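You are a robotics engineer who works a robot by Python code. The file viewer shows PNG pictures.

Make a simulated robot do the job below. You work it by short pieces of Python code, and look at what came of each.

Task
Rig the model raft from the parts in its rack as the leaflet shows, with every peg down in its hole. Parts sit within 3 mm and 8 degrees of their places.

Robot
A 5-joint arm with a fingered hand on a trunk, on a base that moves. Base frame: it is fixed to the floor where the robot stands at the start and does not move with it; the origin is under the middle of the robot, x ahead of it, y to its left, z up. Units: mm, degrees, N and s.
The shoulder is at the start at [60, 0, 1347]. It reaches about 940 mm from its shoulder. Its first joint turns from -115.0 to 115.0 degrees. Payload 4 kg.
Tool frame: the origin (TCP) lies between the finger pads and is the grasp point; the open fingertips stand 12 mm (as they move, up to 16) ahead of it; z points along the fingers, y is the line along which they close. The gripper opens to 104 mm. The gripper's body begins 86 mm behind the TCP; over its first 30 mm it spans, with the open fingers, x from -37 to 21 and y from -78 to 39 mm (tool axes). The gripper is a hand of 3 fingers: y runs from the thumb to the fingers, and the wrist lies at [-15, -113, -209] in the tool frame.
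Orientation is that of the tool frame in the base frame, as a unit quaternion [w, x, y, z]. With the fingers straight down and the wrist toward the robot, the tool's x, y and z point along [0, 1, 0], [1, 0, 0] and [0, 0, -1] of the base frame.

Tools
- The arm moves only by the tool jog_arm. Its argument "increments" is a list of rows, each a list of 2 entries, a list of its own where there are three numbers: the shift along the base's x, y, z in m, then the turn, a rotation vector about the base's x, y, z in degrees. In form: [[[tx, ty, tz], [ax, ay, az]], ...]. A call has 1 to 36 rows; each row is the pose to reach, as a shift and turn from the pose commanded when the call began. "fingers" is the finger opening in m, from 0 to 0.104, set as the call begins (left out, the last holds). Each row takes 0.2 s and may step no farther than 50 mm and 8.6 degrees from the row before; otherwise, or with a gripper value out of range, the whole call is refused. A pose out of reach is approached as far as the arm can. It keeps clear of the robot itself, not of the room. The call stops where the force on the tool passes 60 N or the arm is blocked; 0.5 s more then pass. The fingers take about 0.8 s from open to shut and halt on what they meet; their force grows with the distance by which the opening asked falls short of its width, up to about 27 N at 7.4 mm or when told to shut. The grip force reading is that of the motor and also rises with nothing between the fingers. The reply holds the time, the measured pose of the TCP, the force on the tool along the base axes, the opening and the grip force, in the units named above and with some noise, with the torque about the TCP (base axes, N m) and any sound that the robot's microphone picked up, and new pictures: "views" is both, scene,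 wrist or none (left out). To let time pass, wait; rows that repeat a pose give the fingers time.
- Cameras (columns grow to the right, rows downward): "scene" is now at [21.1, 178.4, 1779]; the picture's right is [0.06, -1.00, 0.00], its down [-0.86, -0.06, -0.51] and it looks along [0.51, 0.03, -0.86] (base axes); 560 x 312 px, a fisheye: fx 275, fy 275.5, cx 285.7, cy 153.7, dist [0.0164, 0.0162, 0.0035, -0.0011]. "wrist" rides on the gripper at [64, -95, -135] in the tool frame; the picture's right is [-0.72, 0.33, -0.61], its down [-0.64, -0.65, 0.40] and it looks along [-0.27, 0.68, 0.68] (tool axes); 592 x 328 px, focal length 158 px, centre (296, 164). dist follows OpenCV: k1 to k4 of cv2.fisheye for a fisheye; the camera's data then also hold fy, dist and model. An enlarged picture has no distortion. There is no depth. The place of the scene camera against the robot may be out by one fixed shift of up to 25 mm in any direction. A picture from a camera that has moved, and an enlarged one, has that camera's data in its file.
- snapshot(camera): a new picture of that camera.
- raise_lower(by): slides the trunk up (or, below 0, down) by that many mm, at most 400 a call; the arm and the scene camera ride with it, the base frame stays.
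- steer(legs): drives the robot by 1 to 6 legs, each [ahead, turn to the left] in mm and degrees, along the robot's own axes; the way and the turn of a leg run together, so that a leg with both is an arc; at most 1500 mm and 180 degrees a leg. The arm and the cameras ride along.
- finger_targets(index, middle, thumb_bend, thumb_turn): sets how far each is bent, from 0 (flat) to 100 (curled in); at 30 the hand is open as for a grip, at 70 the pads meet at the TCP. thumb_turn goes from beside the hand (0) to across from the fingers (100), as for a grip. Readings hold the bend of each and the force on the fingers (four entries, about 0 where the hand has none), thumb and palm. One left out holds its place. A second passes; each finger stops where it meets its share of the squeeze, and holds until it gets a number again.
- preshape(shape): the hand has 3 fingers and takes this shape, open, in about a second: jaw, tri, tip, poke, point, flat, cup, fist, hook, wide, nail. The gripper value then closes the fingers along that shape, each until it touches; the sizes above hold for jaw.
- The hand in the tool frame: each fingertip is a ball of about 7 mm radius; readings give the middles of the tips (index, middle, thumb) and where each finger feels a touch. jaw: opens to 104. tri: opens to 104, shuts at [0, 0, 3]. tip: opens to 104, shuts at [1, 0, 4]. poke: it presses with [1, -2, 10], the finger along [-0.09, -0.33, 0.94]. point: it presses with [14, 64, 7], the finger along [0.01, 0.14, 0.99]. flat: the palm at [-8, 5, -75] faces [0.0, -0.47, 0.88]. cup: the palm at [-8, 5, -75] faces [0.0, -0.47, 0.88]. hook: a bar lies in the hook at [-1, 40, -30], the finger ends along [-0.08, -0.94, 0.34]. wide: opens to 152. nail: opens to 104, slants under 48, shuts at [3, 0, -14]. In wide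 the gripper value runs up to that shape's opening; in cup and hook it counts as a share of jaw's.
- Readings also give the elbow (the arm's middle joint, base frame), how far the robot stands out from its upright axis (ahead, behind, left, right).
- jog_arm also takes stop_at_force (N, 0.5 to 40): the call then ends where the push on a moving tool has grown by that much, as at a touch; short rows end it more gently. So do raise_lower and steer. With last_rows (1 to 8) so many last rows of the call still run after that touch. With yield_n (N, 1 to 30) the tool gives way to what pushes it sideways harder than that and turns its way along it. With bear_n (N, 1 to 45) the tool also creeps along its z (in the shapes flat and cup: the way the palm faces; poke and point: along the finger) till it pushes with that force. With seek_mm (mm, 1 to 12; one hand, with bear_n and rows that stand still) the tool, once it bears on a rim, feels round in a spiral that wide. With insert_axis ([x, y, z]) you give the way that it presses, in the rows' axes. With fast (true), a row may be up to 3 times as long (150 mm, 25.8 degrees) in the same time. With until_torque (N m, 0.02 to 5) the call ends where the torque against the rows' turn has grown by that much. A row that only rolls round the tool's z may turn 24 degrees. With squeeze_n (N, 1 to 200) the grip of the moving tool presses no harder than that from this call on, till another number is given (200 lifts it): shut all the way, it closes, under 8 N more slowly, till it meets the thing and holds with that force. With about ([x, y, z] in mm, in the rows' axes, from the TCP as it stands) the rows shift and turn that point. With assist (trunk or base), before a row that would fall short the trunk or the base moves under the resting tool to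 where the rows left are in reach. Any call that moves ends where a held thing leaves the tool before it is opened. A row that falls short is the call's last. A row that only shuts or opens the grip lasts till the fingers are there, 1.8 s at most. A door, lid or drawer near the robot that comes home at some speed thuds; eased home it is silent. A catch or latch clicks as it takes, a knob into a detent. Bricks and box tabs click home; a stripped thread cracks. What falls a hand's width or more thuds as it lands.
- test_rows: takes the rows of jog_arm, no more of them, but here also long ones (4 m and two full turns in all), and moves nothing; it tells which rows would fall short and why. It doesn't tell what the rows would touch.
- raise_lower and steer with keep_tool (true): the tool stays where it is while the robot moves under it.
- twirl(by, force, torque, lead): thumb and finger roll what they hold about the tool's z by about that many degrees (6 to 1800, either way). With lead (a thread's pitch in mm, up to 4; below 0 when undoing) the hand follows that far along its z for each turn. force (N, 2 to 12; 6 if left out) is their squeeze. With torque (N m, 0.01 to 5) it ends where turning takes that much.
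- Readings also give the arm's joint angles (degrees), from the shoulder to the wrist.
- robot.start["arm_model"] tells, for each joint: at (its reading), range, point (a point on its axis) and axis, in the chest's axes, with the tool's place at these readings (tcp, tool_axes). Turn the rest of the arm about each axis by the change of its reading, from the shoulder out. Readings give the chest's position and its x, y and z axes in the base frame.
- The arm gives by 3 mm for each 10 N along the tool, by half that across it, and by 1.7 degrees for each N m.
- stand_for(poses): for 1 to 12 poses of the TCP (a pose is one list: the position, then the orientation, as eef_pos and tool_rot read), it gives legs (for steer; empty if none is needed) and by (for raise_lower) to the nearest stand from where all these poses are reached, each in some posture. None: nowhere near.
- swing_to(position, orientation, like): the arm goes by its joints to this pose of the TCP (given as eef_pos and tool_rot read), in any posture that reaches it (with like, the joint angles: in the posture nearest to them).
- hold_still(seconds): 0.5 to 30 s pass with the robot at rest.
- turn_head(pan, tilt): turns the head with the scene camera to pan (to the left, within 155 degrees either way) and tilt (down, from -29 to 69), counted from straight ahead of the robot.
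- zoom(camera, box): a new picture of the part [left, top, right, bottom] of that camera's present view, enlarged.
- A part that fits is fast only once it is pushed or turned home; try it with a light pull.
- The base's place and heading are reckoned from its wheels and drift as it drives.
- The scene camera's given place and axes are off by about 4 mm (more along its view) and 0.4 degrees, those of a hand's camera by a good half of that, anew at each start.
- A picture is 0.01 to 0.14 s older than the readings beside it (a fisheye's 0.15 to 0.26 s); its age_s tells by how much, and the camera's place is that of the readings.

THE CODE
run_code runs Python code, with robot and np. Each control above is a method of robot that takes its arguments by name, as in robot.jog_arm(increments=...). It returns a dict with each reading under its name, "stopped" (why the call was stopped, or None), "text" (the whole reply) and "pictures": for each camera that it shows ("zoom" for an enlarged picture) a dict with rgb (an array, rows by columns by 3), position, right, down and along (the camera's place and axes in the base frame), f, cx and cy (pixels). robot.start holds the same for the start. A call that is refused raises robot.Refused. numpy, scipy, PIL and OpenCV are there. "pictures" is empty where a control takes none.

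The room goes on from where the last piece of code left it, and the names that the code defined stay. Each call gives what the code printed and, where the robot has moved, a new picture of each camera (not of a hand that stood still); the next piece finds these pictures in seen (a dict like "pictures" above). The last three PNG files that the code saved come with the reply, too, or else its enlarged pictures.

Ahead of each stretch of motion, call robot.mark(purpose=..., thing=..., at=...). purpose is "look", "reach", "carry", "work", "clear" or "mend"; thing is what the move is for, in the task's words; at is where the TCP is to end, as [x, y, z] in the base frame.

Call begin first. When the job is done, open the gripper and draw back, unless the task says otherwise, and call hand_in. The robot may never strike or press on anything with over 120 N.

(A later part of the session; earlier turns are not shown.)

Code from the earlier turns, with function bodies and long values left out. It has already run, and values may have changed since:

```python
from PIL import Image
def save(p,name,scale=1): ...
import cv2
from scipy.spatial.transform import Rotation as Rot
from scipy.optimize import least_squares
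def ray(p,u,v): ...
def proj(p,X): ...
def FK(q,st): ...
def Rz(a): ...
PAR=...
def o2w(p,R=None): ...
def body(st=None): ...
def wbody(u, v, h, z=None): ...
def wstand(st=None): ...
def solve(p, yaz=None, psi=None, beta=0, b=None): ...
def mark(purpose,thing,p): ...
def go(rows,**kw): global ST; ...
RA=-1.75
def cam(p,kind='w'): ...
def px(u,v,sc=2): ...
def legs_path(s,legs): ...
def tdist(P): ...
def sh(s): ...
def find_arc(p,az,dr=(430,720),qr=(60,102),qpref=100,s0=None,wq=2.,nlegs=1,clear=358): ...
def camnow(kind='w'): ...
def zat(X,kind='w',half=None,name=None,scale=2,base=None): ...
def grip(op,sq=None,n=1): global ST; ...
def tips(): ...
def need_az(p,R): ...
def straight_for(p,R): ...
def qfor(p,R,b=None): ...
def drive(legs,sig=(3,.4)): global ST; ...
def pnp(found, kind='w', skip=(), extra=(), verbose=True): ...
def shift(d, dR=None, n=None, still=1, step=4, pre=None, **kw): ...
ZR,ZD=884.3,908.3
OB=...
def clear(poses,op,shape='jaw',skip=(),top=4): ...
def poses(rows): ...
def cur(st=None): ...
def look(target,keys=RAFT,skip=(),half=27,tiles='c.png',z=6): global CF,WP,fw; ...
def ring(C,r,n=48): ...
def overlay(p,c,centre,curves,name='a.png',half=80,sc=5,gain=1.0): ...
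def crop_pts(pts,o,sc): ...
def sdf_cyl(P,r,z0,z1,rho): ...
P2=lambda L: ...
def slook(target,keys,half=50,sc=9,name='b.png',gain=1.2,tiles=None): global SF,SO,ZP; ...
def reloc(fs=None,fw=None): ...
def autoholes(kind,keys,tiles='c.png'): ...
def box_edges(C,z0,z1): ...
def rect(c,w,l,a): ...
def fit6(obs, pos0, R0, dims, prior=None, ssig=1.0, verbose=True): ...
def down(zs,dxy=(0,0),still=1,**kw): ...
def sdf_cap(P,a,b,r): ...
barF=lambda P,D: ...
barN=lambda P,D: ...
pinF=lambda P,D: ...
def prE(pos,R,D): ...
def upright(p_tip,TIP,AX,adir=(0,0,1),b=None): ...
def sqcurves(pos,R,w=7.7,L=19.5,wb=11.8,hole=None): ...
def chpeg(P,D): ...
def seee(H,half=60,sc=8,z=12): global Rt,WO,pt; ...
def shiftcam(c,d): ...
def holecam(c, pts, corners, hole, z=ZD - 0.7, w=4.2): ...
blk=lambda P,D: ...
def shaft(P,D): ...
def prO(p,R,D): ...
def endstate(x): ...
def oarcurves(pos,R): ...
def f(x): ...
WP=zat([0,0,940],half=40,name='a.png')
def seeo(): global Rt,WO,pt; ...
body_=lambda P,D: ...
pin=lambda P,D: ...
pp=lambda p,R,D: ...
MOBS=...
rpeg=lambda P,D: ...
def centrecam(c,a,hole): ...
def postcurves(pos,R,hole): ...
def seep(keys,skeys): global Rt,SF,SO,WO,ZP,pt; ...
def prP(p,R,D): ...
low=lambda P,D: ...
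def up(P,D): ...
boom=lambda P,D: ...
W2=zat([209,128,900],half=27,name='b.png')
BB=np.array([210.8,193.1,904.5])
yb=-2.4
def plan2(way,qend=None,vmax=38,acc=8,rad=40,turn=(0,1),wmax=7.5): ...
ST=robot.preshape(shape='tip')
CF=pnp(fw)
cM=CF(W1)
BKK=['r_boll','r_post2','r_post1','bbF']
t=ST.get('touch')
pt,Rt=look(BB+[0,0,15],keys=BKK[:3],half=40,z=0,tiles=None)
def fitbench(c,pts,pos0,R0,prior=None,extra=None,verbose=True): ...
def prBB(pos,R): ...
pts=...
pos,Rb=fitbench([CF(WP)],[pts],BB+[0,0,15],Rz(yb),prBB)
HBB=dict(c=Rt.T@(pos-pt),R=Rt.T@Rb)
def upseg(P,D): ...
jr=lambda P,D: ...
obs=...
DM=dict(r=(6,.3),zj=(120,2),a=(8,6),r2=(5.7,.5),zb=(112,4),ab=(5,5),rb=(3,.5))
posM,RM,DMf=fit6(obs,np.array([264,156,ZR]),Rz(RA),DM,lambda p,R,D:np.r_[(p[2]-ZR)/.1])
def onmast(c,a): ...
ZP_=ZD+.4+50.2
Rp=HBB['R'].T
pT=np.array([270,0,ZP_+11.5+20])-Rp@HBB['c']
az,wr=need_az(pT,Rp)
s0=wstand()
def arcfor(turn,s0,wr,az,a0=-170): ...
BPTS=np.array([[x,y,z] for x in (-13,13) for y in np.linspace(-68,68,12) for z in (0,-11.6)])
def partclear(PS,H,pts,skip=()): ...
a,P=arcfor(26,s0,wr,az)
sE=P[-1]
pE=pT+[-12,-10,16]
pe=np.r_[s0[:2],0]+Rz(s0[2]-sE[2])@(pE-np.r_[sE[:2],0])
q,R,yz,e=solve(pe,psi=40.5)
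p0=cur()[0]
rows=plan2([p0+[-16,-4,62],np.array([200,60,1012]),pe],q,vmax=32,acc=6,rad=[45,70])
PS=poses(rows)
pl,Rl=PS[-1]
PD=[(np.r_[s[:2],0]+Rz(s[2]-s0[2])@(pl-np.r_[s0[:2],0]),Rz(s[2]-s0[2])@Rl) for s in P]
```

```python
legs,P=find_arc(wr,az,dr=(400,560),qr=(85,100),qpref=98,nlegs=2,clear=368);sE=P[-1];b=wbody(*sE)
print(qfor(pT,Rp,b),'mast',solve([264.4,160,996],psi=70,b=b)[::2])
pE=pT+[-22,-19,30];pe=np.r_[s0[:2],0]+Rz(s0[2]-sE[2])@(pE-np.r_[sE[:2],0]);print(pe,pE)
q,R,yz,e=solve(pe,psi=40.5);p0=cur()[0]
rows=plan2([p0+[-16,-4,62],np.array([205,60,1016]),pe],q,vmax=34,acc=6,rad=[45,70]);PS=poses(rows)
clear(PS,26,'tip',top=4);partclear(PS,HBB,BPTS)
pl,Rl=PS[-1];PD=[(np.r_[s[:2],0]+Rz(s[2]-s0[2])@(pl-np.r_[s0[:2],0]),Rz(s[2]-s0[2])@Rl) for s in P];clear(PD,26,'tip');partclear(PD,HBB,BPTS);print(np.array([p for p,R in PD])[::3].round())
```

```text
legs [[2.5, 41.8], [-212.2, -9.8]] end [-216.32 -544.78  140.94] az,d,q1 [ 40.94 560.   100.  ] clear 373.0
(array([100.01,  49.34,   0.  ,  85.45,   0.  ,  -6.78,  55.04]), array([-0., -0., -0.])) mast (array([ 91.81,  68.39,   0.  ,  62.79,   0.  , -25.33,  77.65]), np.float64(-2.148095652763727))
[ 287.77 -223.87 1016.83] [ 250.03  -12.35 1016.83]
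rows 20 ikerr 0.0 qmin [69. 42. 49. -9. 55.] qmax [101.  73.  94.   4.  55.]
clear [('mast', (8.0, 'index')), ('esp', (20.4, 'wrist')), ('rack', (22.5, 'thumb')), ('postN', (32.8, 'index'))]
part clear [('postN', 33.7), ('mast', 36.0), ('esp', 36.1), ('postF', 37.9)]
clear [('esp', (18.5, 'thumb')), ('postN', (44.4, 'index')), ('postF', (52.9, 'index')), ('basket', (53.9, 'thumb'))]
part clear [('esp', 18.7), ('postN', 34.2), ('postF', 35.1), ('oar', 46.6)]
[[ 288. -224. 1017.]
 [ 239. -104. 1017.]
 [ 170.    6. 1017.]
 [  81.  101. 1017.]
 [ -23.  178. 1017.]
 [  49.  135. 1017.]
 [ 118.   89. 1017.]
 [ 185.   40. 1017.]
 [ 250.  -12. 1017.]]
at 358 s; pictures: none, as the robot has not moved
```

```python
legs,P=find_arc(wr,az,dr=(400,605),qr=(85,99),qpref=96,nlegs=2,clear=368);sE=P[-1];b=wbody(*sE)
print(qfor(pT,Rp,b),'mast',solve([264.4,160,996],psi=70,b=b)[::2])
pE=pT+[-22,-19,32];pe=np.r_[s0[:2],0]+Rz(s0[2]-sE[2])@(pE-np.r_[sE[:2],0]);print(pe,pE)
q,R,yz,e=solve(pe,psi=40.5);p0=cur()[0]
rows=plan2([p0+[-17,-4,62],np.array([205,60,1018]),pe],q,vmax=34,acc=6,rad=[45,70]);PS=poses(rows)
clear(PS,26,'tip',top=4);partclear(PS,HBB,BPTS)
pl,Rl=PS[-1];PD=[(np.r_[s[:2],0]+Rz(s[2]-s0[2])@(pl-np.r_[s0[:2],0]),Rz(s[2]-s0[2])@Rl) for s in P];clear(PD,26,'tip');partclear(PD,HBB,BPTS);print(np.array([p for p,R in PD])[::3].round())
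go(rows);tips()
pt,Rt=cur()
def benchlines(pos,R): return [(pos+box_edges(rect([0,0],26,136,0),0,-11.6)@R.T,(0,255,0))]+[(pos+ring([0,y,0],r,24)@R.T,(255,255,0)) for y,r in ((52,4.4),(0,6.6),(-52,4.4))]
WP=zat(pt+Rt@HBB['c'],half=40);WO=overlay(WP,cam(WP),pt+Rt@HBB['c']+[0,25,0],benchlines(pt+Rt@HBB['c'],Rt@HBB['R']),half=160,sc=3,name='a.png',gain=1.2)
```

```text
legs [[-13.9, 22.6], [-189.7, 0.8]] end [-256.54 -580.85  132.28] az,d,q1 [ 40.94 605.    91.34] clear 374.0
(array([91.35, 56.06,  0.  , 71.96,  0.  , -0.01, 55.04]), array([-0., -0., -0.])) mast (array([ 83.56,  78.45,   0.  ,  41.82,   0.  , -14.42,  77.65]), np.float64(-2.5569176863486804))
[ 300.59 -107.   1018.83] [ 250.03  -12.35 1018.83]
rows 17 ikerr 0.0 qmin [69. 47. 49. -4. 55.] qmax [92. 73. 85.  4. 55.]
clear [('mast', (8.0, 'index')), ('esp', (20.4, 'wrist')), ('rack', (22.5, 'thumb')), ('postN', (34.4, 'thumb'))]
part clear [('mast', 34.6), ('postN', 35.5), ('postF', 35.9), ('esp', 36.6)]
clear [('postN', (34.1, 'thumb')), ('esp', (37.0, 'thumb')), ('postF', (49.1, 'index')), ('anchor', (61.7, 'index'))]
part clear [('esp', 20.7), ('postN', 35.9), ('postF', 36.2), ('anchor', 52.6)]
[[ 301. -107. 1019.]
 [ 267.  -44. 1019.]
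 [ 227.   16. 1019.]
 [ 182.   71. 1019.]
 [ 132.  122. 1019.]
 [ 161.   88. 1019.]
 [ 191.   54. 1019.]
 [ 220.   21. 1019.]
 [ 250.  -12. 1019.]]
t 361.5 stop: None | pos [ 299.18 -109.4  1017.96] (eef [ 298.25 -110.46 1016.1 ] ) yaz -23.77 z [ 0.26  0.6  -0.76] F [ 0.02 -0.36 -0.1 ] T [ 0.01 -0.01  0.01] open 19.7 grip 10.3 q [92.1, 48.3, 0.0, 81.9, 0.0, -2.7, 55.1]
  * touch: [[-0.4, 12.4, 4.1], -, [-0.5, -14.4, 3.1]]
   tips [[-0.2, 16.2, 3.7], [-8.4, -3.4, -59.2], [-0.4, -19.0, 3.5]] ff [9.9, 0.0, 0.0, 0.0, 9.7, 0.0] touch [[-0.4, 12.4, 4.1], None, [-0.5, -14.4, 3.1]]
at 362 s; pictures: scene, wrist, a.png
```

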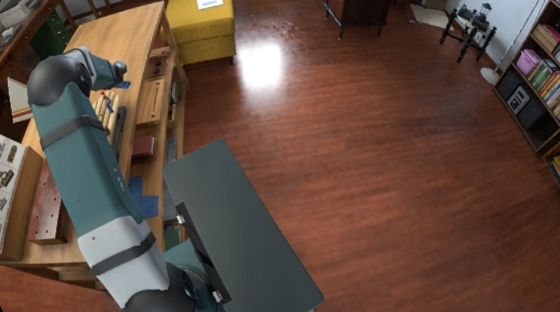

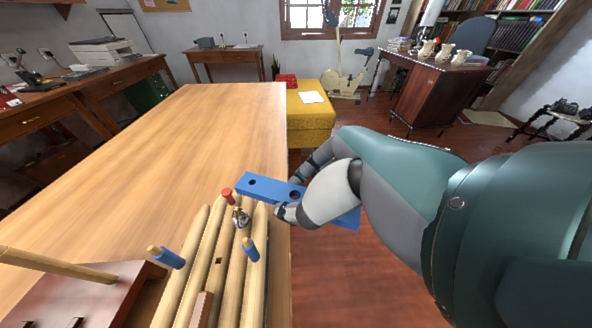

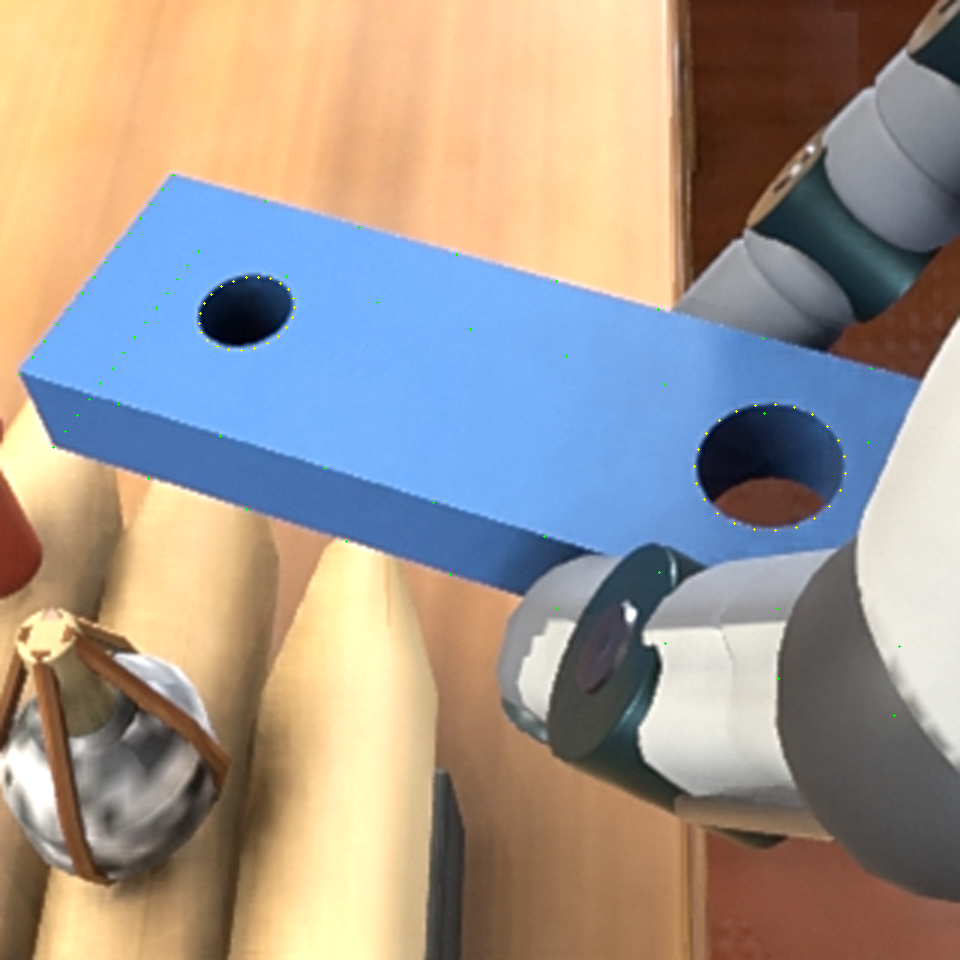

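```python
drive(legs,sig=(5,.6));tips()
fs=autoholes('s',['h_mast','r_barrel','r_boll','r_post1','r_post2'],'c.png')
fw=autoholes('w',['h_mast','r_barrel','r_boll','r_post1','r_post2'],'b.png');save(camnow('w'),'a.png',2)
```

```text
t 364.8 stop: None | pos [ 253.33  -11.6  1018.41] (eef [ 250.87  -13.19 1016.9 ] ) yaz -1.14 z [ 0.01  0.65 -0.76] F [-0.37 -0.83 -0.4 ] T [-0.01  0.03  0.01] open 19.6 grip 10.3 q [92.1, 48.3, 0.0, 81.8, 0.0, -2.6, 55.1]
stand [-265.45 -571.19  131.79] clear [491.3]
   tips [[-0.2, 16.2, 3.7], [-8.4, -3.4, -59.2], [-0.4, -19.0, 3.5]] ff [9.5, 0.0, 0.0, 0.0, 9.6, 0.0] touch [[-0.1, 12.6, 4.2], None, [0.5, -13.3, 2.4]]
s found ['h_mast']
w found ['r_boll', 'r_post2']
at 365 s; pictures: scene, wrist, c.png, b.png, a.png
```

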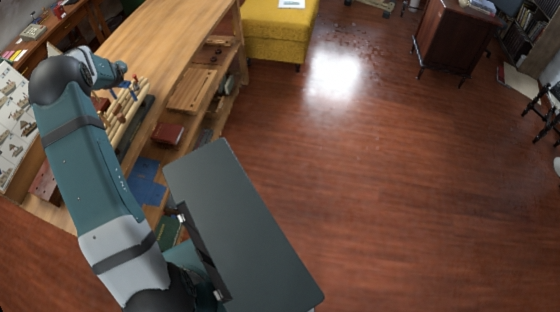

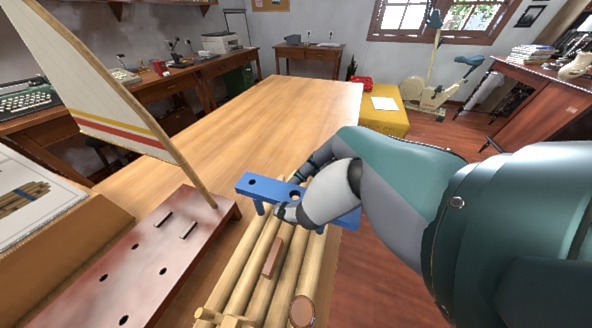

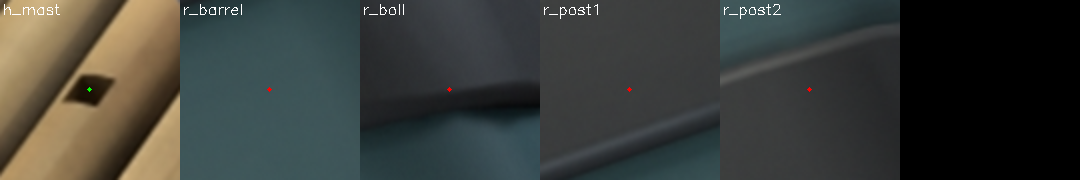

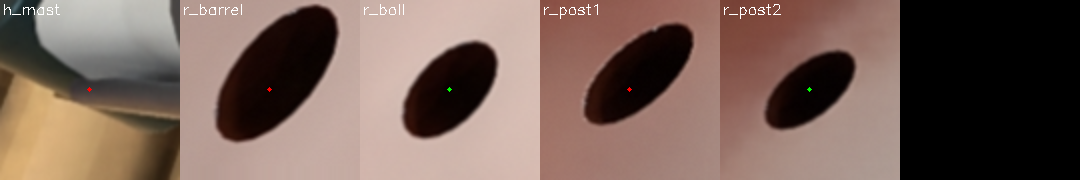

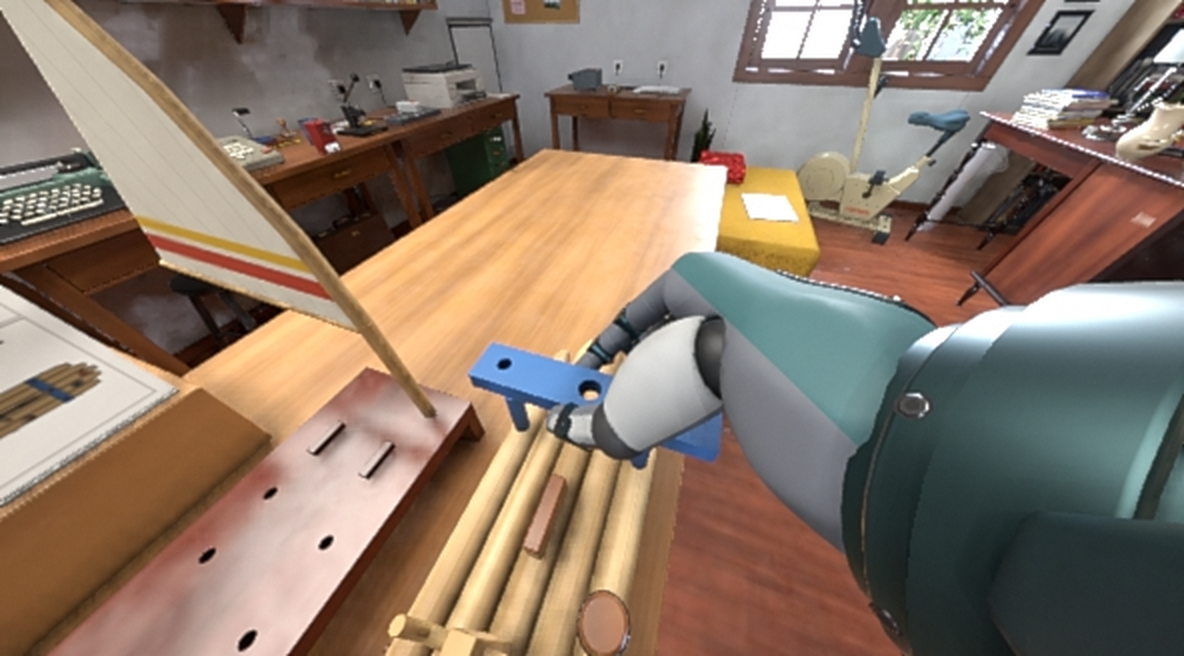

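```python
def rect_img(p,c,X,half=12,res=.12):
    g=np.arange(-half,half+1e-6,res);U,V=np.meshgrid(g,-g);Q=np.c_[U.ravel()+X[0],V.ravel()+X[1],np.full(U.size,X[2])]
    a=proj(c,Q).reshape(len(g),len(g),2).astype(np.float32);return cv2.remap(np.ascontiguousarray(p['rgb']).astype(np.uint8),a[...,0],a[...,1],cv2.INTER_LINEAR,borderMode=cv2.BORDER_REPLICATE),U,V
def _ah(kind,keys,tiles='c.png'):
    b=camnow(kind);H,W=b['rgb'].shape[:2];out=[];T=[]
    for k in keys:
        c=cam(b,kind);X=PAR[k]
        if np.dot(X-c['position'],c['along'])<30: continue
        u,v=proj(c,X)[0]
        if not(6<u<W-6 and 6<v<H-6): continue
        z=zat(X,kind,base=b);cz=cam(z,kind);im,U,V=rect_img(z,cz,X);g=cv2.GaussianBlur(im.astype(np.float32).max(2),(0,0),1.5);sm=cv2.GaussianBlur(g,(0,0),12)
        j=np.argmin(np.where(np.hypot(U,V)<6,sm,1e9));d=np.hypot(U-U.flat[j],V-V.flat[j]);bg=np.median(g[(d>7)&(d<9.5)]);lo=sm.flat[j];ok=False
        if lo<.62*bg:
            m=cv2.morphologyEx((g<lo+.6*(bg-lo)).astype(np.uint8),cv2.MORPH_OPEN,np.ones((7,7),np.uint8));n,lab=cv2.connectedComponents(m)
            if lab.flat[j]:
                cn=cv2.findContours((lab==lab.flat[j]).astype(np.uint8),cv2.RETR_EXTERNAL,cv2.CHAIN_APPROX_NONE)[0][0];m=cv2.fillConvexPoly(np.zeros_like(m),cv2.convexHull(cn),1)>0
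                cu,cv_=U[m].mean(),V[m].mean();r=np.sqrt(m.sum()/np.pi)*.12;ext=np.hypot(U[m]-cu,V[m]-cv_).max();ok=3.5<r<6 and ext<r*(1.4 if k in('h_mast','r_esp','r_oar') else 1.17)
        t=cv2.resize(im,(180,180));cv2.putText(t,k,(2,14),0,.5,(255,255,255),1)
        if ok: out.append((k,z,proj(cz,X+[cu,cv_,0])[0]));cv2.circle(t,(int(90+cu*7.5),int(90-cv_*7.5)),2,(0,255,0),-1)
        T.append(t)
    if T and tiles:
        while len(T)%6: T.append(np.zeros_like(T[0]))
        Image.fromarray(np.vstack([np.hstack(T[i:i+6]) for i in range(0,len(T),6)])).save(tiles)
    return out
RK=['r_barrel','r_boll','r_post1','r_post2']
fw=autoholes('w',RK,'c.png');reloc(fs,fw)
pt,Rt=look([270,0,1000],keys=RK,half=40,z=0,tiles=None);pos,Rb=pt+Rt@HBB['c'],Rt@HBB['R'];print(pos,Rot.from_matrix(Rb).as_rotvec(degrees=True))
def postlines(): return [(ring([270,y,z],r,24),(0,255,255)) for y in (-52,52) for z,r in ((ZD+.4,6.85),(ZP_,6.85),(ZP_+13.8,3.9))]
WO=overlay(WP,CF(WP),pos+[0,25,-10],benchlines(pos,Rb)+postlines(),half=160,sc=3,name='a.png',gain=1.1)
fs=autoholes('s',['h_mast'],None);SF=pnp(fs,'s');ZP=zat([265,0,975],'s',half=24);SO=overlay(ZP,SF(ZP),[265,0,975],benchlines(pos,Rb)+postlines(),half=240,sc=2,name='b.png',gain=1.2)
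print('more drive',straight_for(pT,Rp),qfor(pT,Rp))
```

```text
w found ['r_barrel', 'r_boll', 'r_post1', 'r_post2']
rms [0.31, 0.4] last e [-0.18 -0.   -0.   -0.   -0.02  0.  ] [ 0.19  0.06  0.14 -0.02  0.07  0.  ]
sshift [  0.46  -0.29 -21.97]; scam [-4.24  0.65 -0.27 -0.07 -0.23 -0.23]; wcam [ 1.59 -1.21 -0.69 -0.3  -0.1  -0.05]; zd [908.1]; zr [884.06]; dv [25.97]; T14 [-160.45 -616.58   59.71]; 
tcp [ 252.57  -12.39 1018.41] stand [-265.   -573.11  131.91] [493.2]
w found ['r_barrel', 'r_boll', 'r_post1', 'r_post2']
pnp e [-0.66  0.2   0.71 -0.04 -0.04 -0.  ] res [-0.3 -0.5  0.5  0.2 -0.3  0.2  0.1  0.3]
tcp by holes [ 252.58  -11.56 1017.71]
[ 250.41  -18.19 1021.23] [ 0.3  -0.38 -1.04]
s found ['h_mast']
pnp e [ 0.61  0.17  0.44 -0.02  0.05  0.  ] res [0.1 0. ]
more drive -11.395237708693646 (array([91.84, 56.23,  0.  , 71.73,  0.  ,  0.05, 54.52]), array([-0.31, -0.26, -0.51]))
at 365 s; pictures: c.png, a.png, b.png
```

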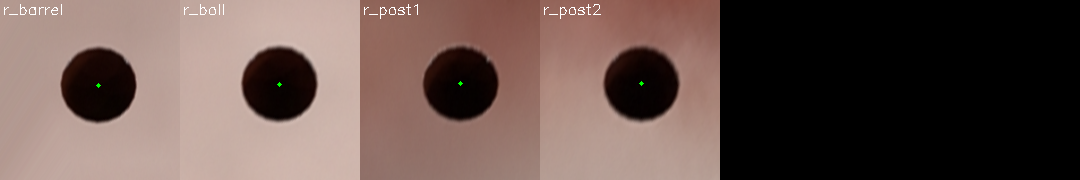

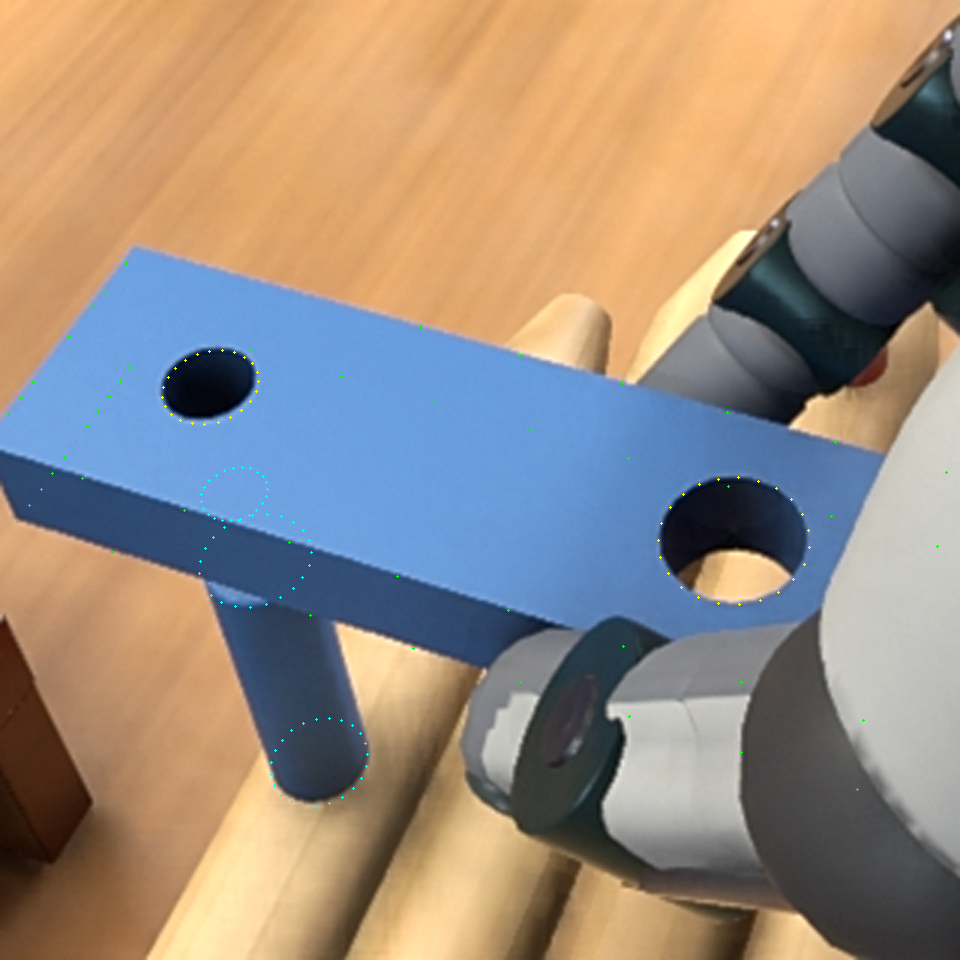

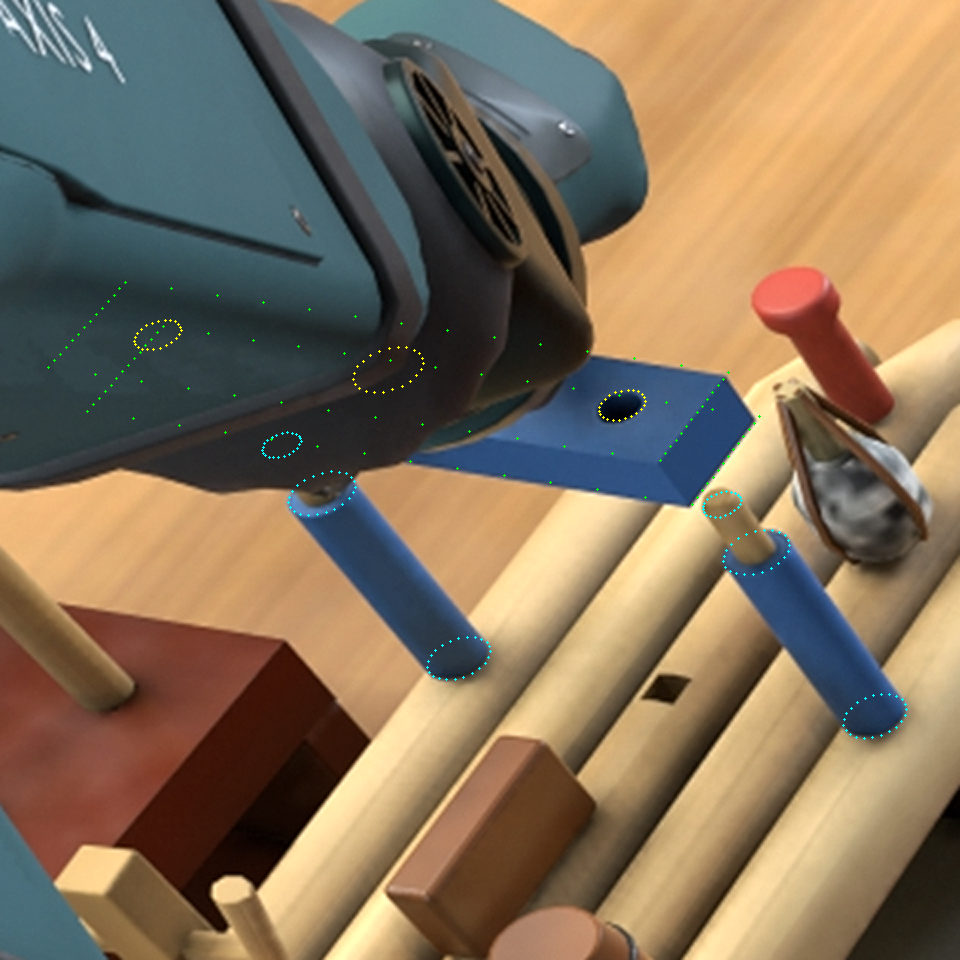

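```python
pw=dict(zip(['FR','hF','hM','FLb'],crop_pts([(134,246),(209.5,383),(733,540),(17,519)],WO,3)))
Wf=WP;cwf=CF(WP)
pw2={k:a for k,a in pw.items()}
R0=Rb
pos,Rb=fitbench([cwf],[pw2],pos,Rb,lambda p,R:np.r_[prBB(p,R),Rot.from_matrix(R@R0.T).as_rotvec(degrees=True)/.4,(p-pos)/.3])
HBB=dict(c=Rt.T@(pos-pt),R=Rt.T@Rb)
def benchgoal(ctr,wts=(1,2,5)):
    b=body();q0=np.array(ST['joint angles'],float);p0,R0=o2w(*FK(q0,b));dRm=Rt@R0.T
    def f(x):
        p,R=o2w(*FK([x[0],x[1],0,x[2],0,x[3],x[4]],b));Rw=dRm@R;pw_=pt+(p-p0)
        return np.r_[(pw_+Rw@HBB['c']-ctr)*10,Rot.from_matrix(Rw@HBB['R']).as_rotvec(degrees=True)*wts]
    s=least_squares(f,q0[[0,1,3,5,6]]);x=s.x;q=np.array([x[0],x[1],0,x[2],0,x[3],x[4]]);p,R=o2w(*FK(q,b));print('left over',s.fun[3:]/wts)
    return p-p0,Rot.from_matrix(R@R0.T).as_rotvec(degrees=True),q
PT=ZP_+15.8
d,dR,q=benchgoal(np.array([270,0,PT+11.6+4]));print(d,dR)
shift(d,dR,pre=[np.r_[d[:2],-12]],n=6,still=2);tips()
def seebb():
    global pt,Rt,WO,SO,SF,ZP,W2,WO2
    pt,Rt=look([270,30,ZP_+15],keys=RK,half=27,z=0,tiles=None);pos,Rb=pt+Rt@HBB['c'],Rt@HBB['R']
    print('holes',pos+Rb@[0,52,-11.6],pos+Rb@[0,-52,-11.6],Rot.from_matrix(Rb).as_rotvec(degrees=True))
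    WO=overlay(WP,CF(WP),[270,45,ZP_+5],benchlines(pos,Rb)+postlines(),half=160,sc=3,name='a.png',gain=1.1)
    W2=zat([265,-55,ZP_+5],half=27);WO2=overlay(W2,CF(W2),[265,-55,ZP_+5],benchlines(pos,Rb)+postlines(),half=160,sc=3,name='c.png',gain=1.1)
    fs=autoholes('s',['h_mast'],None)
    if fs: SF=pnp(fs,'s')
    ZP=zat([270,-50,ZP_+8],'s',half=22);SO=overlay(ZP,SF(ZP),[270,-50,ZP_+8],benchlines(pos,Rb)+postlines(),half=96,sc=5,name='b.png',gain=1.3);print(WO,WO2,SO)
seebb()
```

```text
pos [ 250.48  -18.11 1021.17] rot [ 0.66 -0.6  -1.05] dims [-0.05  0.19  0.16] sd [0.16 0.12 0.23 0.25 0.35 0.18] 
 res [ 0.9  0.   0.   0.6 -0.1 -0.9 -0.5 -0.  -0.5  0.6  0.4 -1.5  0.9 -0.6 -0.   0.2  0.3 -0.2]
left over [-1.09 -0.22 -0.07]
[ 19.39  18.04 -31.08] [-1.74  0.39  0.98]
t 366.4 stop: None | pos [268.99   5.03 986.93] (eef [267.6    3.48 985.7 ] ) yaz -0.10 z [-0.    0.63 -0.78] F [-0.72 -0.04 -1.  ] T [-0.01  0.01  0.01] open 19.3 grip 9.7 q [91.9, 55.6, 0.0, 72.6, 0.0, 0.5, 53.8]
  * mean force: [-0.28, -0.13, -0.32]
  * touch: [[0.4, 12.7, 4.6], -, [0.7, -12.9, 2.9]]
   tips [[0.3, 17.1, 3.8], [-8.4, -3.4, -59.2], [-0.2, -18.1, 3.3]] ff [9.0, 0.1, 0.1, 0.1, 9.0, 0.0] touch [[0.4, 12.7, 4.6], None, [0.7, -12.9, 2.9]]
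w found ['r_boll', 'r_post1', 'r_post2']
pnp e [ 0.14 -0.69  1.54  0.01 -0.04 -0.04] res [ 0.2 -0.3 -0.2 -0.1  0.   0.5]
tcp by holes [270.51   5.5  986.36]
holes [268.7   50.84 977.57] [268.51 -53.18 979.23] [-0.91 -0.43 -0.09]
s found ['h_mast']
pnp e [ 0.61  0.17  0.45 -0.02  0.05  0.  ] res [0.1 0. ]
(72, 8) (139, 8) (197, 199)
at 366 s; pictures: scene, wrist, a.png, c.png, b.png
```

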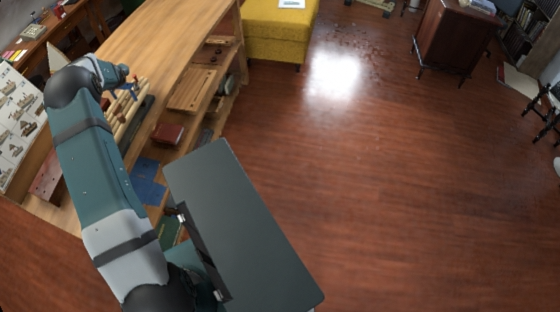

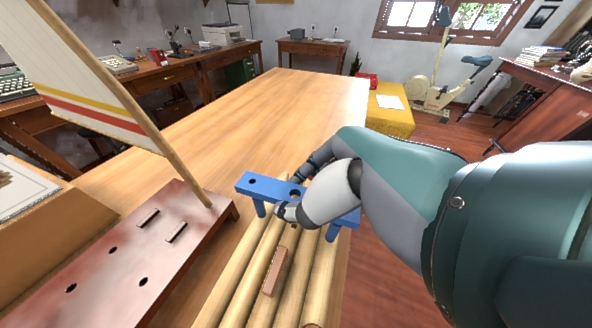

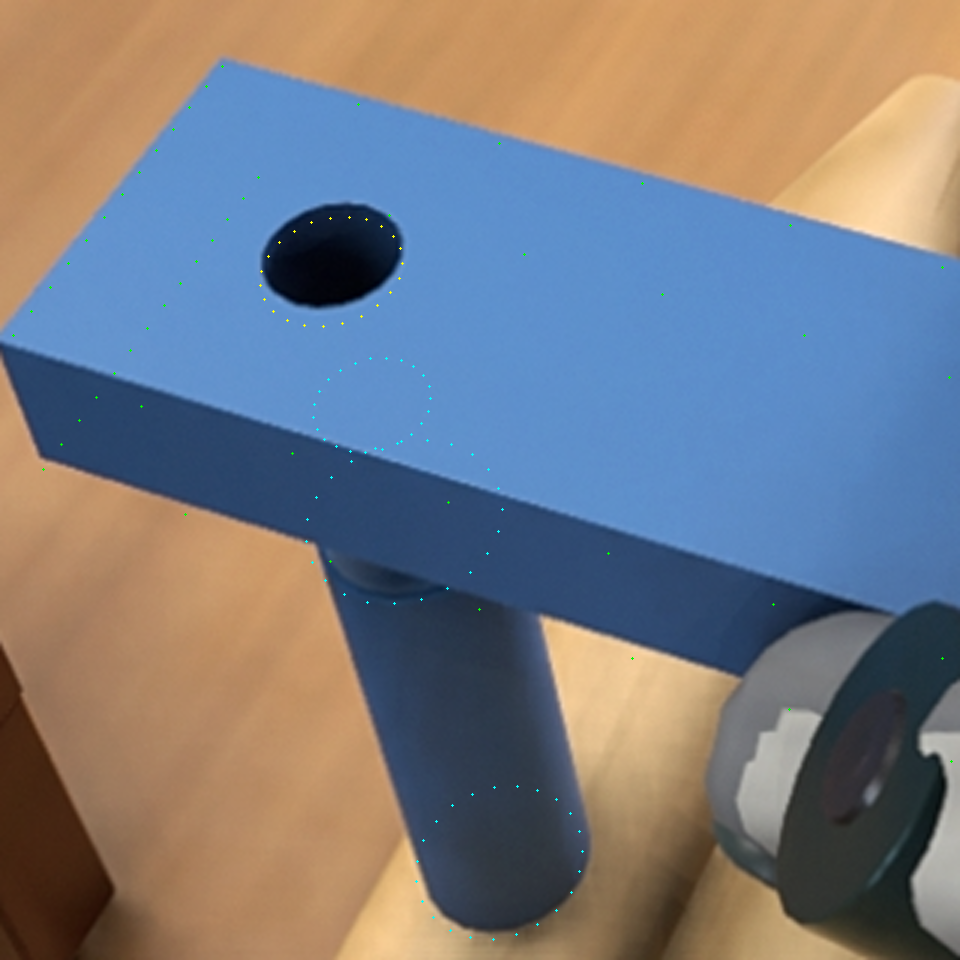

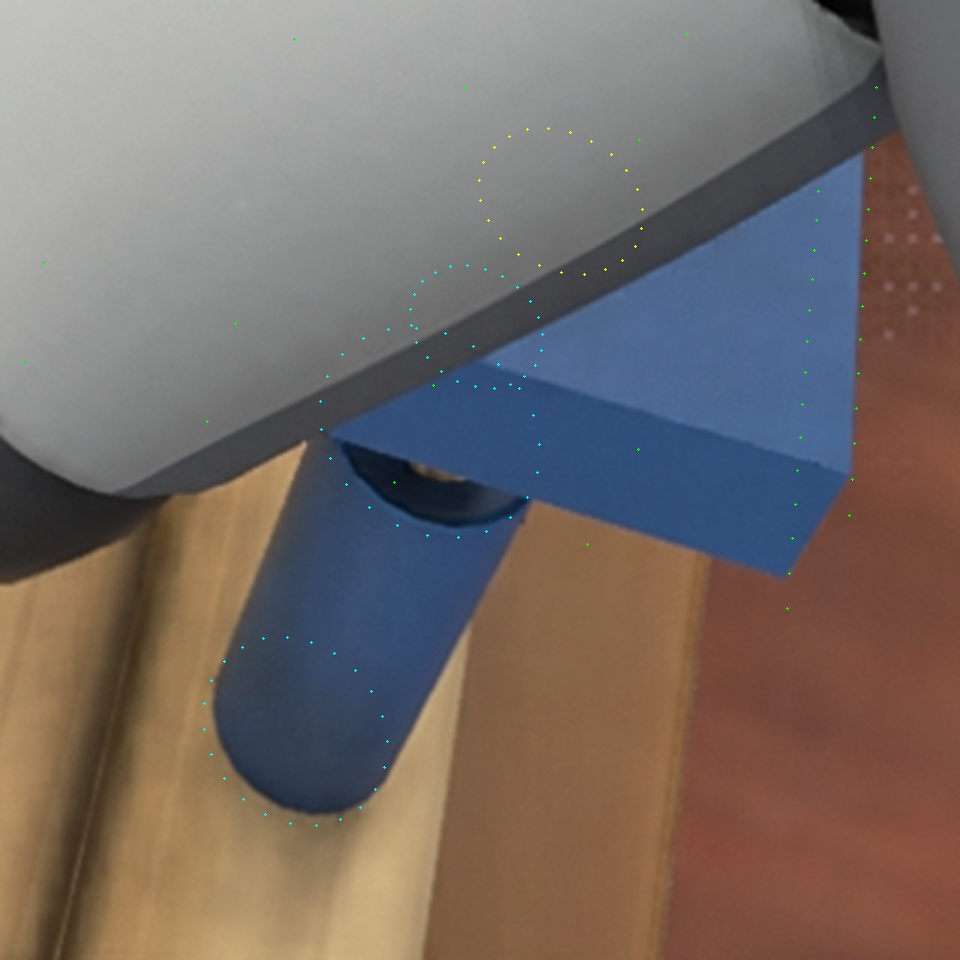

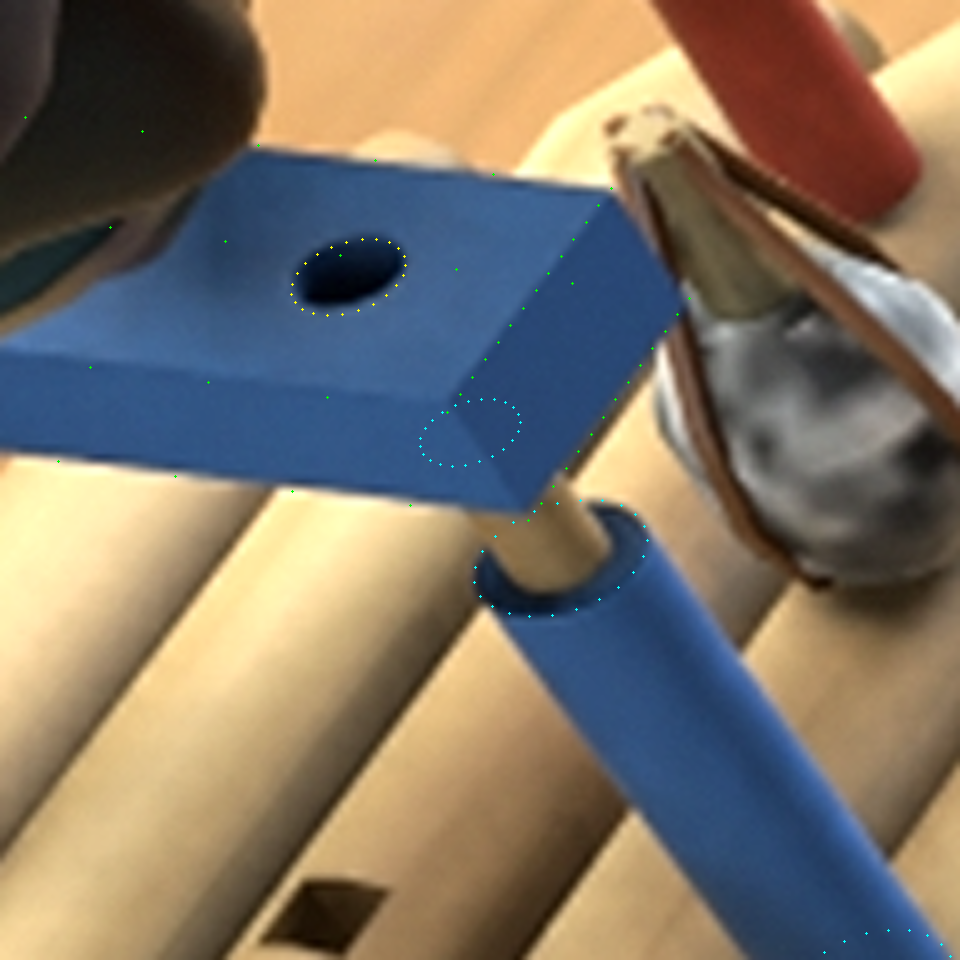

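```python
import inspect
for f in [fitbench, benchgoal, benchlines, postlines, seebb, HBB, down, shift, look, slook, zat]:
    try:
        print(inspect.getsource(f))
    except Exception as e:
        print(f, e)
print(prBB)
print(cur())
```

```text
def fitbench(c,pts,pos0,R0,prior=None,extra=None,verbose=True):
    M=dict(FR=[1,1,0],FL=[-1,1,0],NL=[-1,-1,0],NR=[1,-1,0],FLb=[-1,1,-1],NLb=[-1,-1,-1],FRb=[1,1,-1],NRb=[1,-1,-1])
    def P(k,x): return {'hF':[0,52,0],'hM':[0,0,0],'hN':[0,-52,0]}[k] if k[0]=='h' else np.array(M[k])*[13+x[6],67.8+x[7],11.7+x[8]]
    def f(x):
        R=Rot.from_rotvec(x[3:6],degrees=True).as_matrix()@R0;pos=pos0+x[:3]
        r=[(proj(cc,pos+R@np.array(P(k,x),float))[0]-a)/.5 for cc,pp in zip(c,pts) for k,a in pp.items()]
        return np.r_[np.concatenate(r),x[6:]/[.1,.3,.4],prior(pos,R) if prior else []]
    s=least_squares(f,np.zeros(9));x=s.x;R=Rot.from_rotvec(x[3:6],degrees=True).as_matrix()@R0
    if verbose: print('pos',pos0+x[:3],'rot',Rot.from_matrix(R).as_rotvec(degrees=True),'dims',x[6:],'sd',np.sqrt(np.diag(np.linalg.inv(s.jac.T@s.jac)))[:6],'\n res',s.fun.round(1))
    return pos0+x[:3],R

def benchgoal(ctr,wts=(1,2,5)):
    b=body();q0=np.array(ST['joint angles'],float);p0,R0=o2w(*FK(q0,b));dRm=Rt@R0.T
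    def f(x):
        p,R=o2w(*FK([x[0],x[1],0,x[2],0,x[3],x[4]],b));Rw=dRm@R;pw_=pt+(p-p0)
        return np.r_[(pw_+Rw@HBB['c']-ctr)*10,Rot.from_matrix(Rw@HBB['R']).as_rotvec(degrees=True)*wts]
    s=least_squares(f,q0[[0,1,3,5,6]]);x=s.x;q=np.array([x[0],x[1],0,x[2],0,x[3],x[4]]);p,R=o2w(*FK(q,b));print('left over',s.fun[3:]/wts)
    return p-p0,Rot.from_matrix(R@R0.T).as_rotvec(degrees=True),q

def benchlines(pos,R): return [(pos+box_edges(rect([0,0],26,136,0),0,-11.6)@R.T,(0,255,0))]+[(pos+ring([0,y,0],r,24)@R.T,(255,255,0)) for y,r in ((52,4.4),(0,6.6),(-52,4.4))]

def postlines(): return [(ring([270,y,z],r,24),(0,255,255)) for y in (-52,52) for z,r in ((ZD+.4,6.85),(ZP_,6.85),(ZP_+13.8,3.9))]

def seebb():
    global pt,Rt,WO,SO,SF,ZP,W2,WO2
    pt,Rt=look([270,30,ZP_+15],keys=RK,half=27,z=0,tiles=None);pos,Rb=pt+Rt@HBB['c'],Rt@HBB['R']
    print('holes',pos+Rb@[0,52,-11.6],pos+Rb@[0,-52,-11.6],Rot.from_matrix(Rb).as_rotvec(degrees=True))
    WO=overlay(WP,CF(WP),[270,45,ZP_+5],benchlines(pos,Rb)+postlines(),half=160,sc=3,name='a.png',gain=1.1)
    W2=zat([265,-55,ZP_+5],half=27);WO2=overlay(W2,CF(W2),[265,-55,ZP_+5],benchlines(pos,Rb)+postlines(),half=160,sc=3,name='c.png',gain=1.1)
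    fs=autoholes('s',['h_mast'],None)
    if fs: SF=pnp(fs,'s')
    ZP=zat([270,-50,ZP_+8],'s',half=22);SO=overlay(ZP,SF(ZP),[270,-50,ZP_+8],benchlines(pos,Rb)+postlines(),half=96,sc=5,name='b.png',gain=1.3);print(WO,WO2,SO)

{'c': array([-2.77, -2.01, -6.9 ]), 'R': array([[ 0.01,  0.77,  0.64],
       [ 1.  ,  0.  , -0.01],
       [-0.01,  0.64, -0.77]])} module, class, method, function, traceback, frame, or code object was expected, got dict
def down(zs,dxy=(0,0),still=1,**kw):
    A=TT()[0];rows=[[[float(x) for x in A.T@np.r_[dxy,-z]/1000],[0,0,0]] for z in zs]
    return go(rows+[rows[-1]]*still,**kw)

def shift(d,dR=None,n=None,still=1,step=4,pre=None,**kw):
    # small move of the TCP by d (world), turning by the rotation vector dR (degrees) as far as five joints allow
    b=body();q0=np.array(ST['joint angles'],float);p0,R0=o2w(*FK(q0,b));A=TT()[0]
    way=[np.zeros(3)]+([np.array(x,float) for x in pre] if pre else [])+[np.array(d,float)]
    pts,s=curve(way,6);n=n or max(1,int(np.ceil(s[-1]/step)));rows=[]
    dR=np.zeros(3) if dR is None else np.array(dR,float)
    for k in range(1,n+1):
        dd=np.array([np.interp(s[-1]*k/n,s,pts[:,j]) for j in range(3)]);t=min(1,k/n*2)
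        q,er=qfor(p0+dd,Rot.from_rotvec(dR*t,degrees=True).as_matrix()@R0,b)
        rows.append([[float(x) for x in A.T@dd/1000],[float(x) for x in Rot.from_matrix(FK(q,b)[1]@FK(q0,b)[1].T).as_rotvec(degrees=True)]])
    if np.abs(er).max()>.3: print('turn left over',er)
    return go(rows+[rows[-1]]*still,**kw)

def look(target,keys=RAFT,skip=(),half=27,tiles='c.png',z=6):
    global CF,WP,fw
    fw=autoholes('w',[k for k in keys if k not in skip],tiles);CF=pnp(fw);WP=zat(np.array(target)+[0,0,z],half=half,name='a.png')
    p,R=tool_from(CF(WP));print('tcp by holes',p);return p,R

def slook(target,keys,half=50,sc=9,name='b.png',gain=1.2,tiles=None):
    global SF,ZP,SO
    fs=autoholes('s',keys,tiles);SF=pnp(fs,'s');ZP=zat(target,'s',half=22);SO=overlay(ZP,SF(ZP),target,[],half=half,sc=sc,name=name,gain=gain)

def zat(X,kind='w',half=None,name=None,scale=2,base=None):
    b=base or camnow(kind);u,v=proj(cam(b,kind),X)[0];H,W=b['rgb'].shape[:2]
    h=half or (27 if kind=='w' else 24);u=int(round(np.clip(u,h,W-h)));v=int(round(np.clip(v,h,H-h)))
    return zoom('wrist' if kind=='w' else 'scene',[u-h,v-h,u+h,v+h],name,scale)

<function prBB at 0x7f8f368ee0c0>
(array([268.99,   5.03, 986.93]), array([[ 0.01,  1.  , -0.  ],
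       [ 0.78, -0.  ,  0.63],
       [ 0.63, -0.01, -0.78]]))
at 366 s; pictures: none, as the robot has not moved
```

```python
seebb()
```

```text
w found ['r_boll', 'r_post1', 'r_post2']
pnp e [ 0.13 -0.69  1.54  0.01 -0.04 -0.04] res [ 0.2 -0.3 -0.2 -0.1  0.   0.5]
tcp by holes [270.5    5.51 986.35]
holes [268.7   50.85 977.56] [268.51 -53.18 979.22] [-0.91 -0.43 -0.09]
s found ['h_mast']
pnp e [ 0.62  0.17  0.45 -0.02  0.05  0.  ] res [0.1 0. ]
(72, 8) (139, 8) (197, 199)
at 366 s; pictures: a.png, c.png, b.png
```

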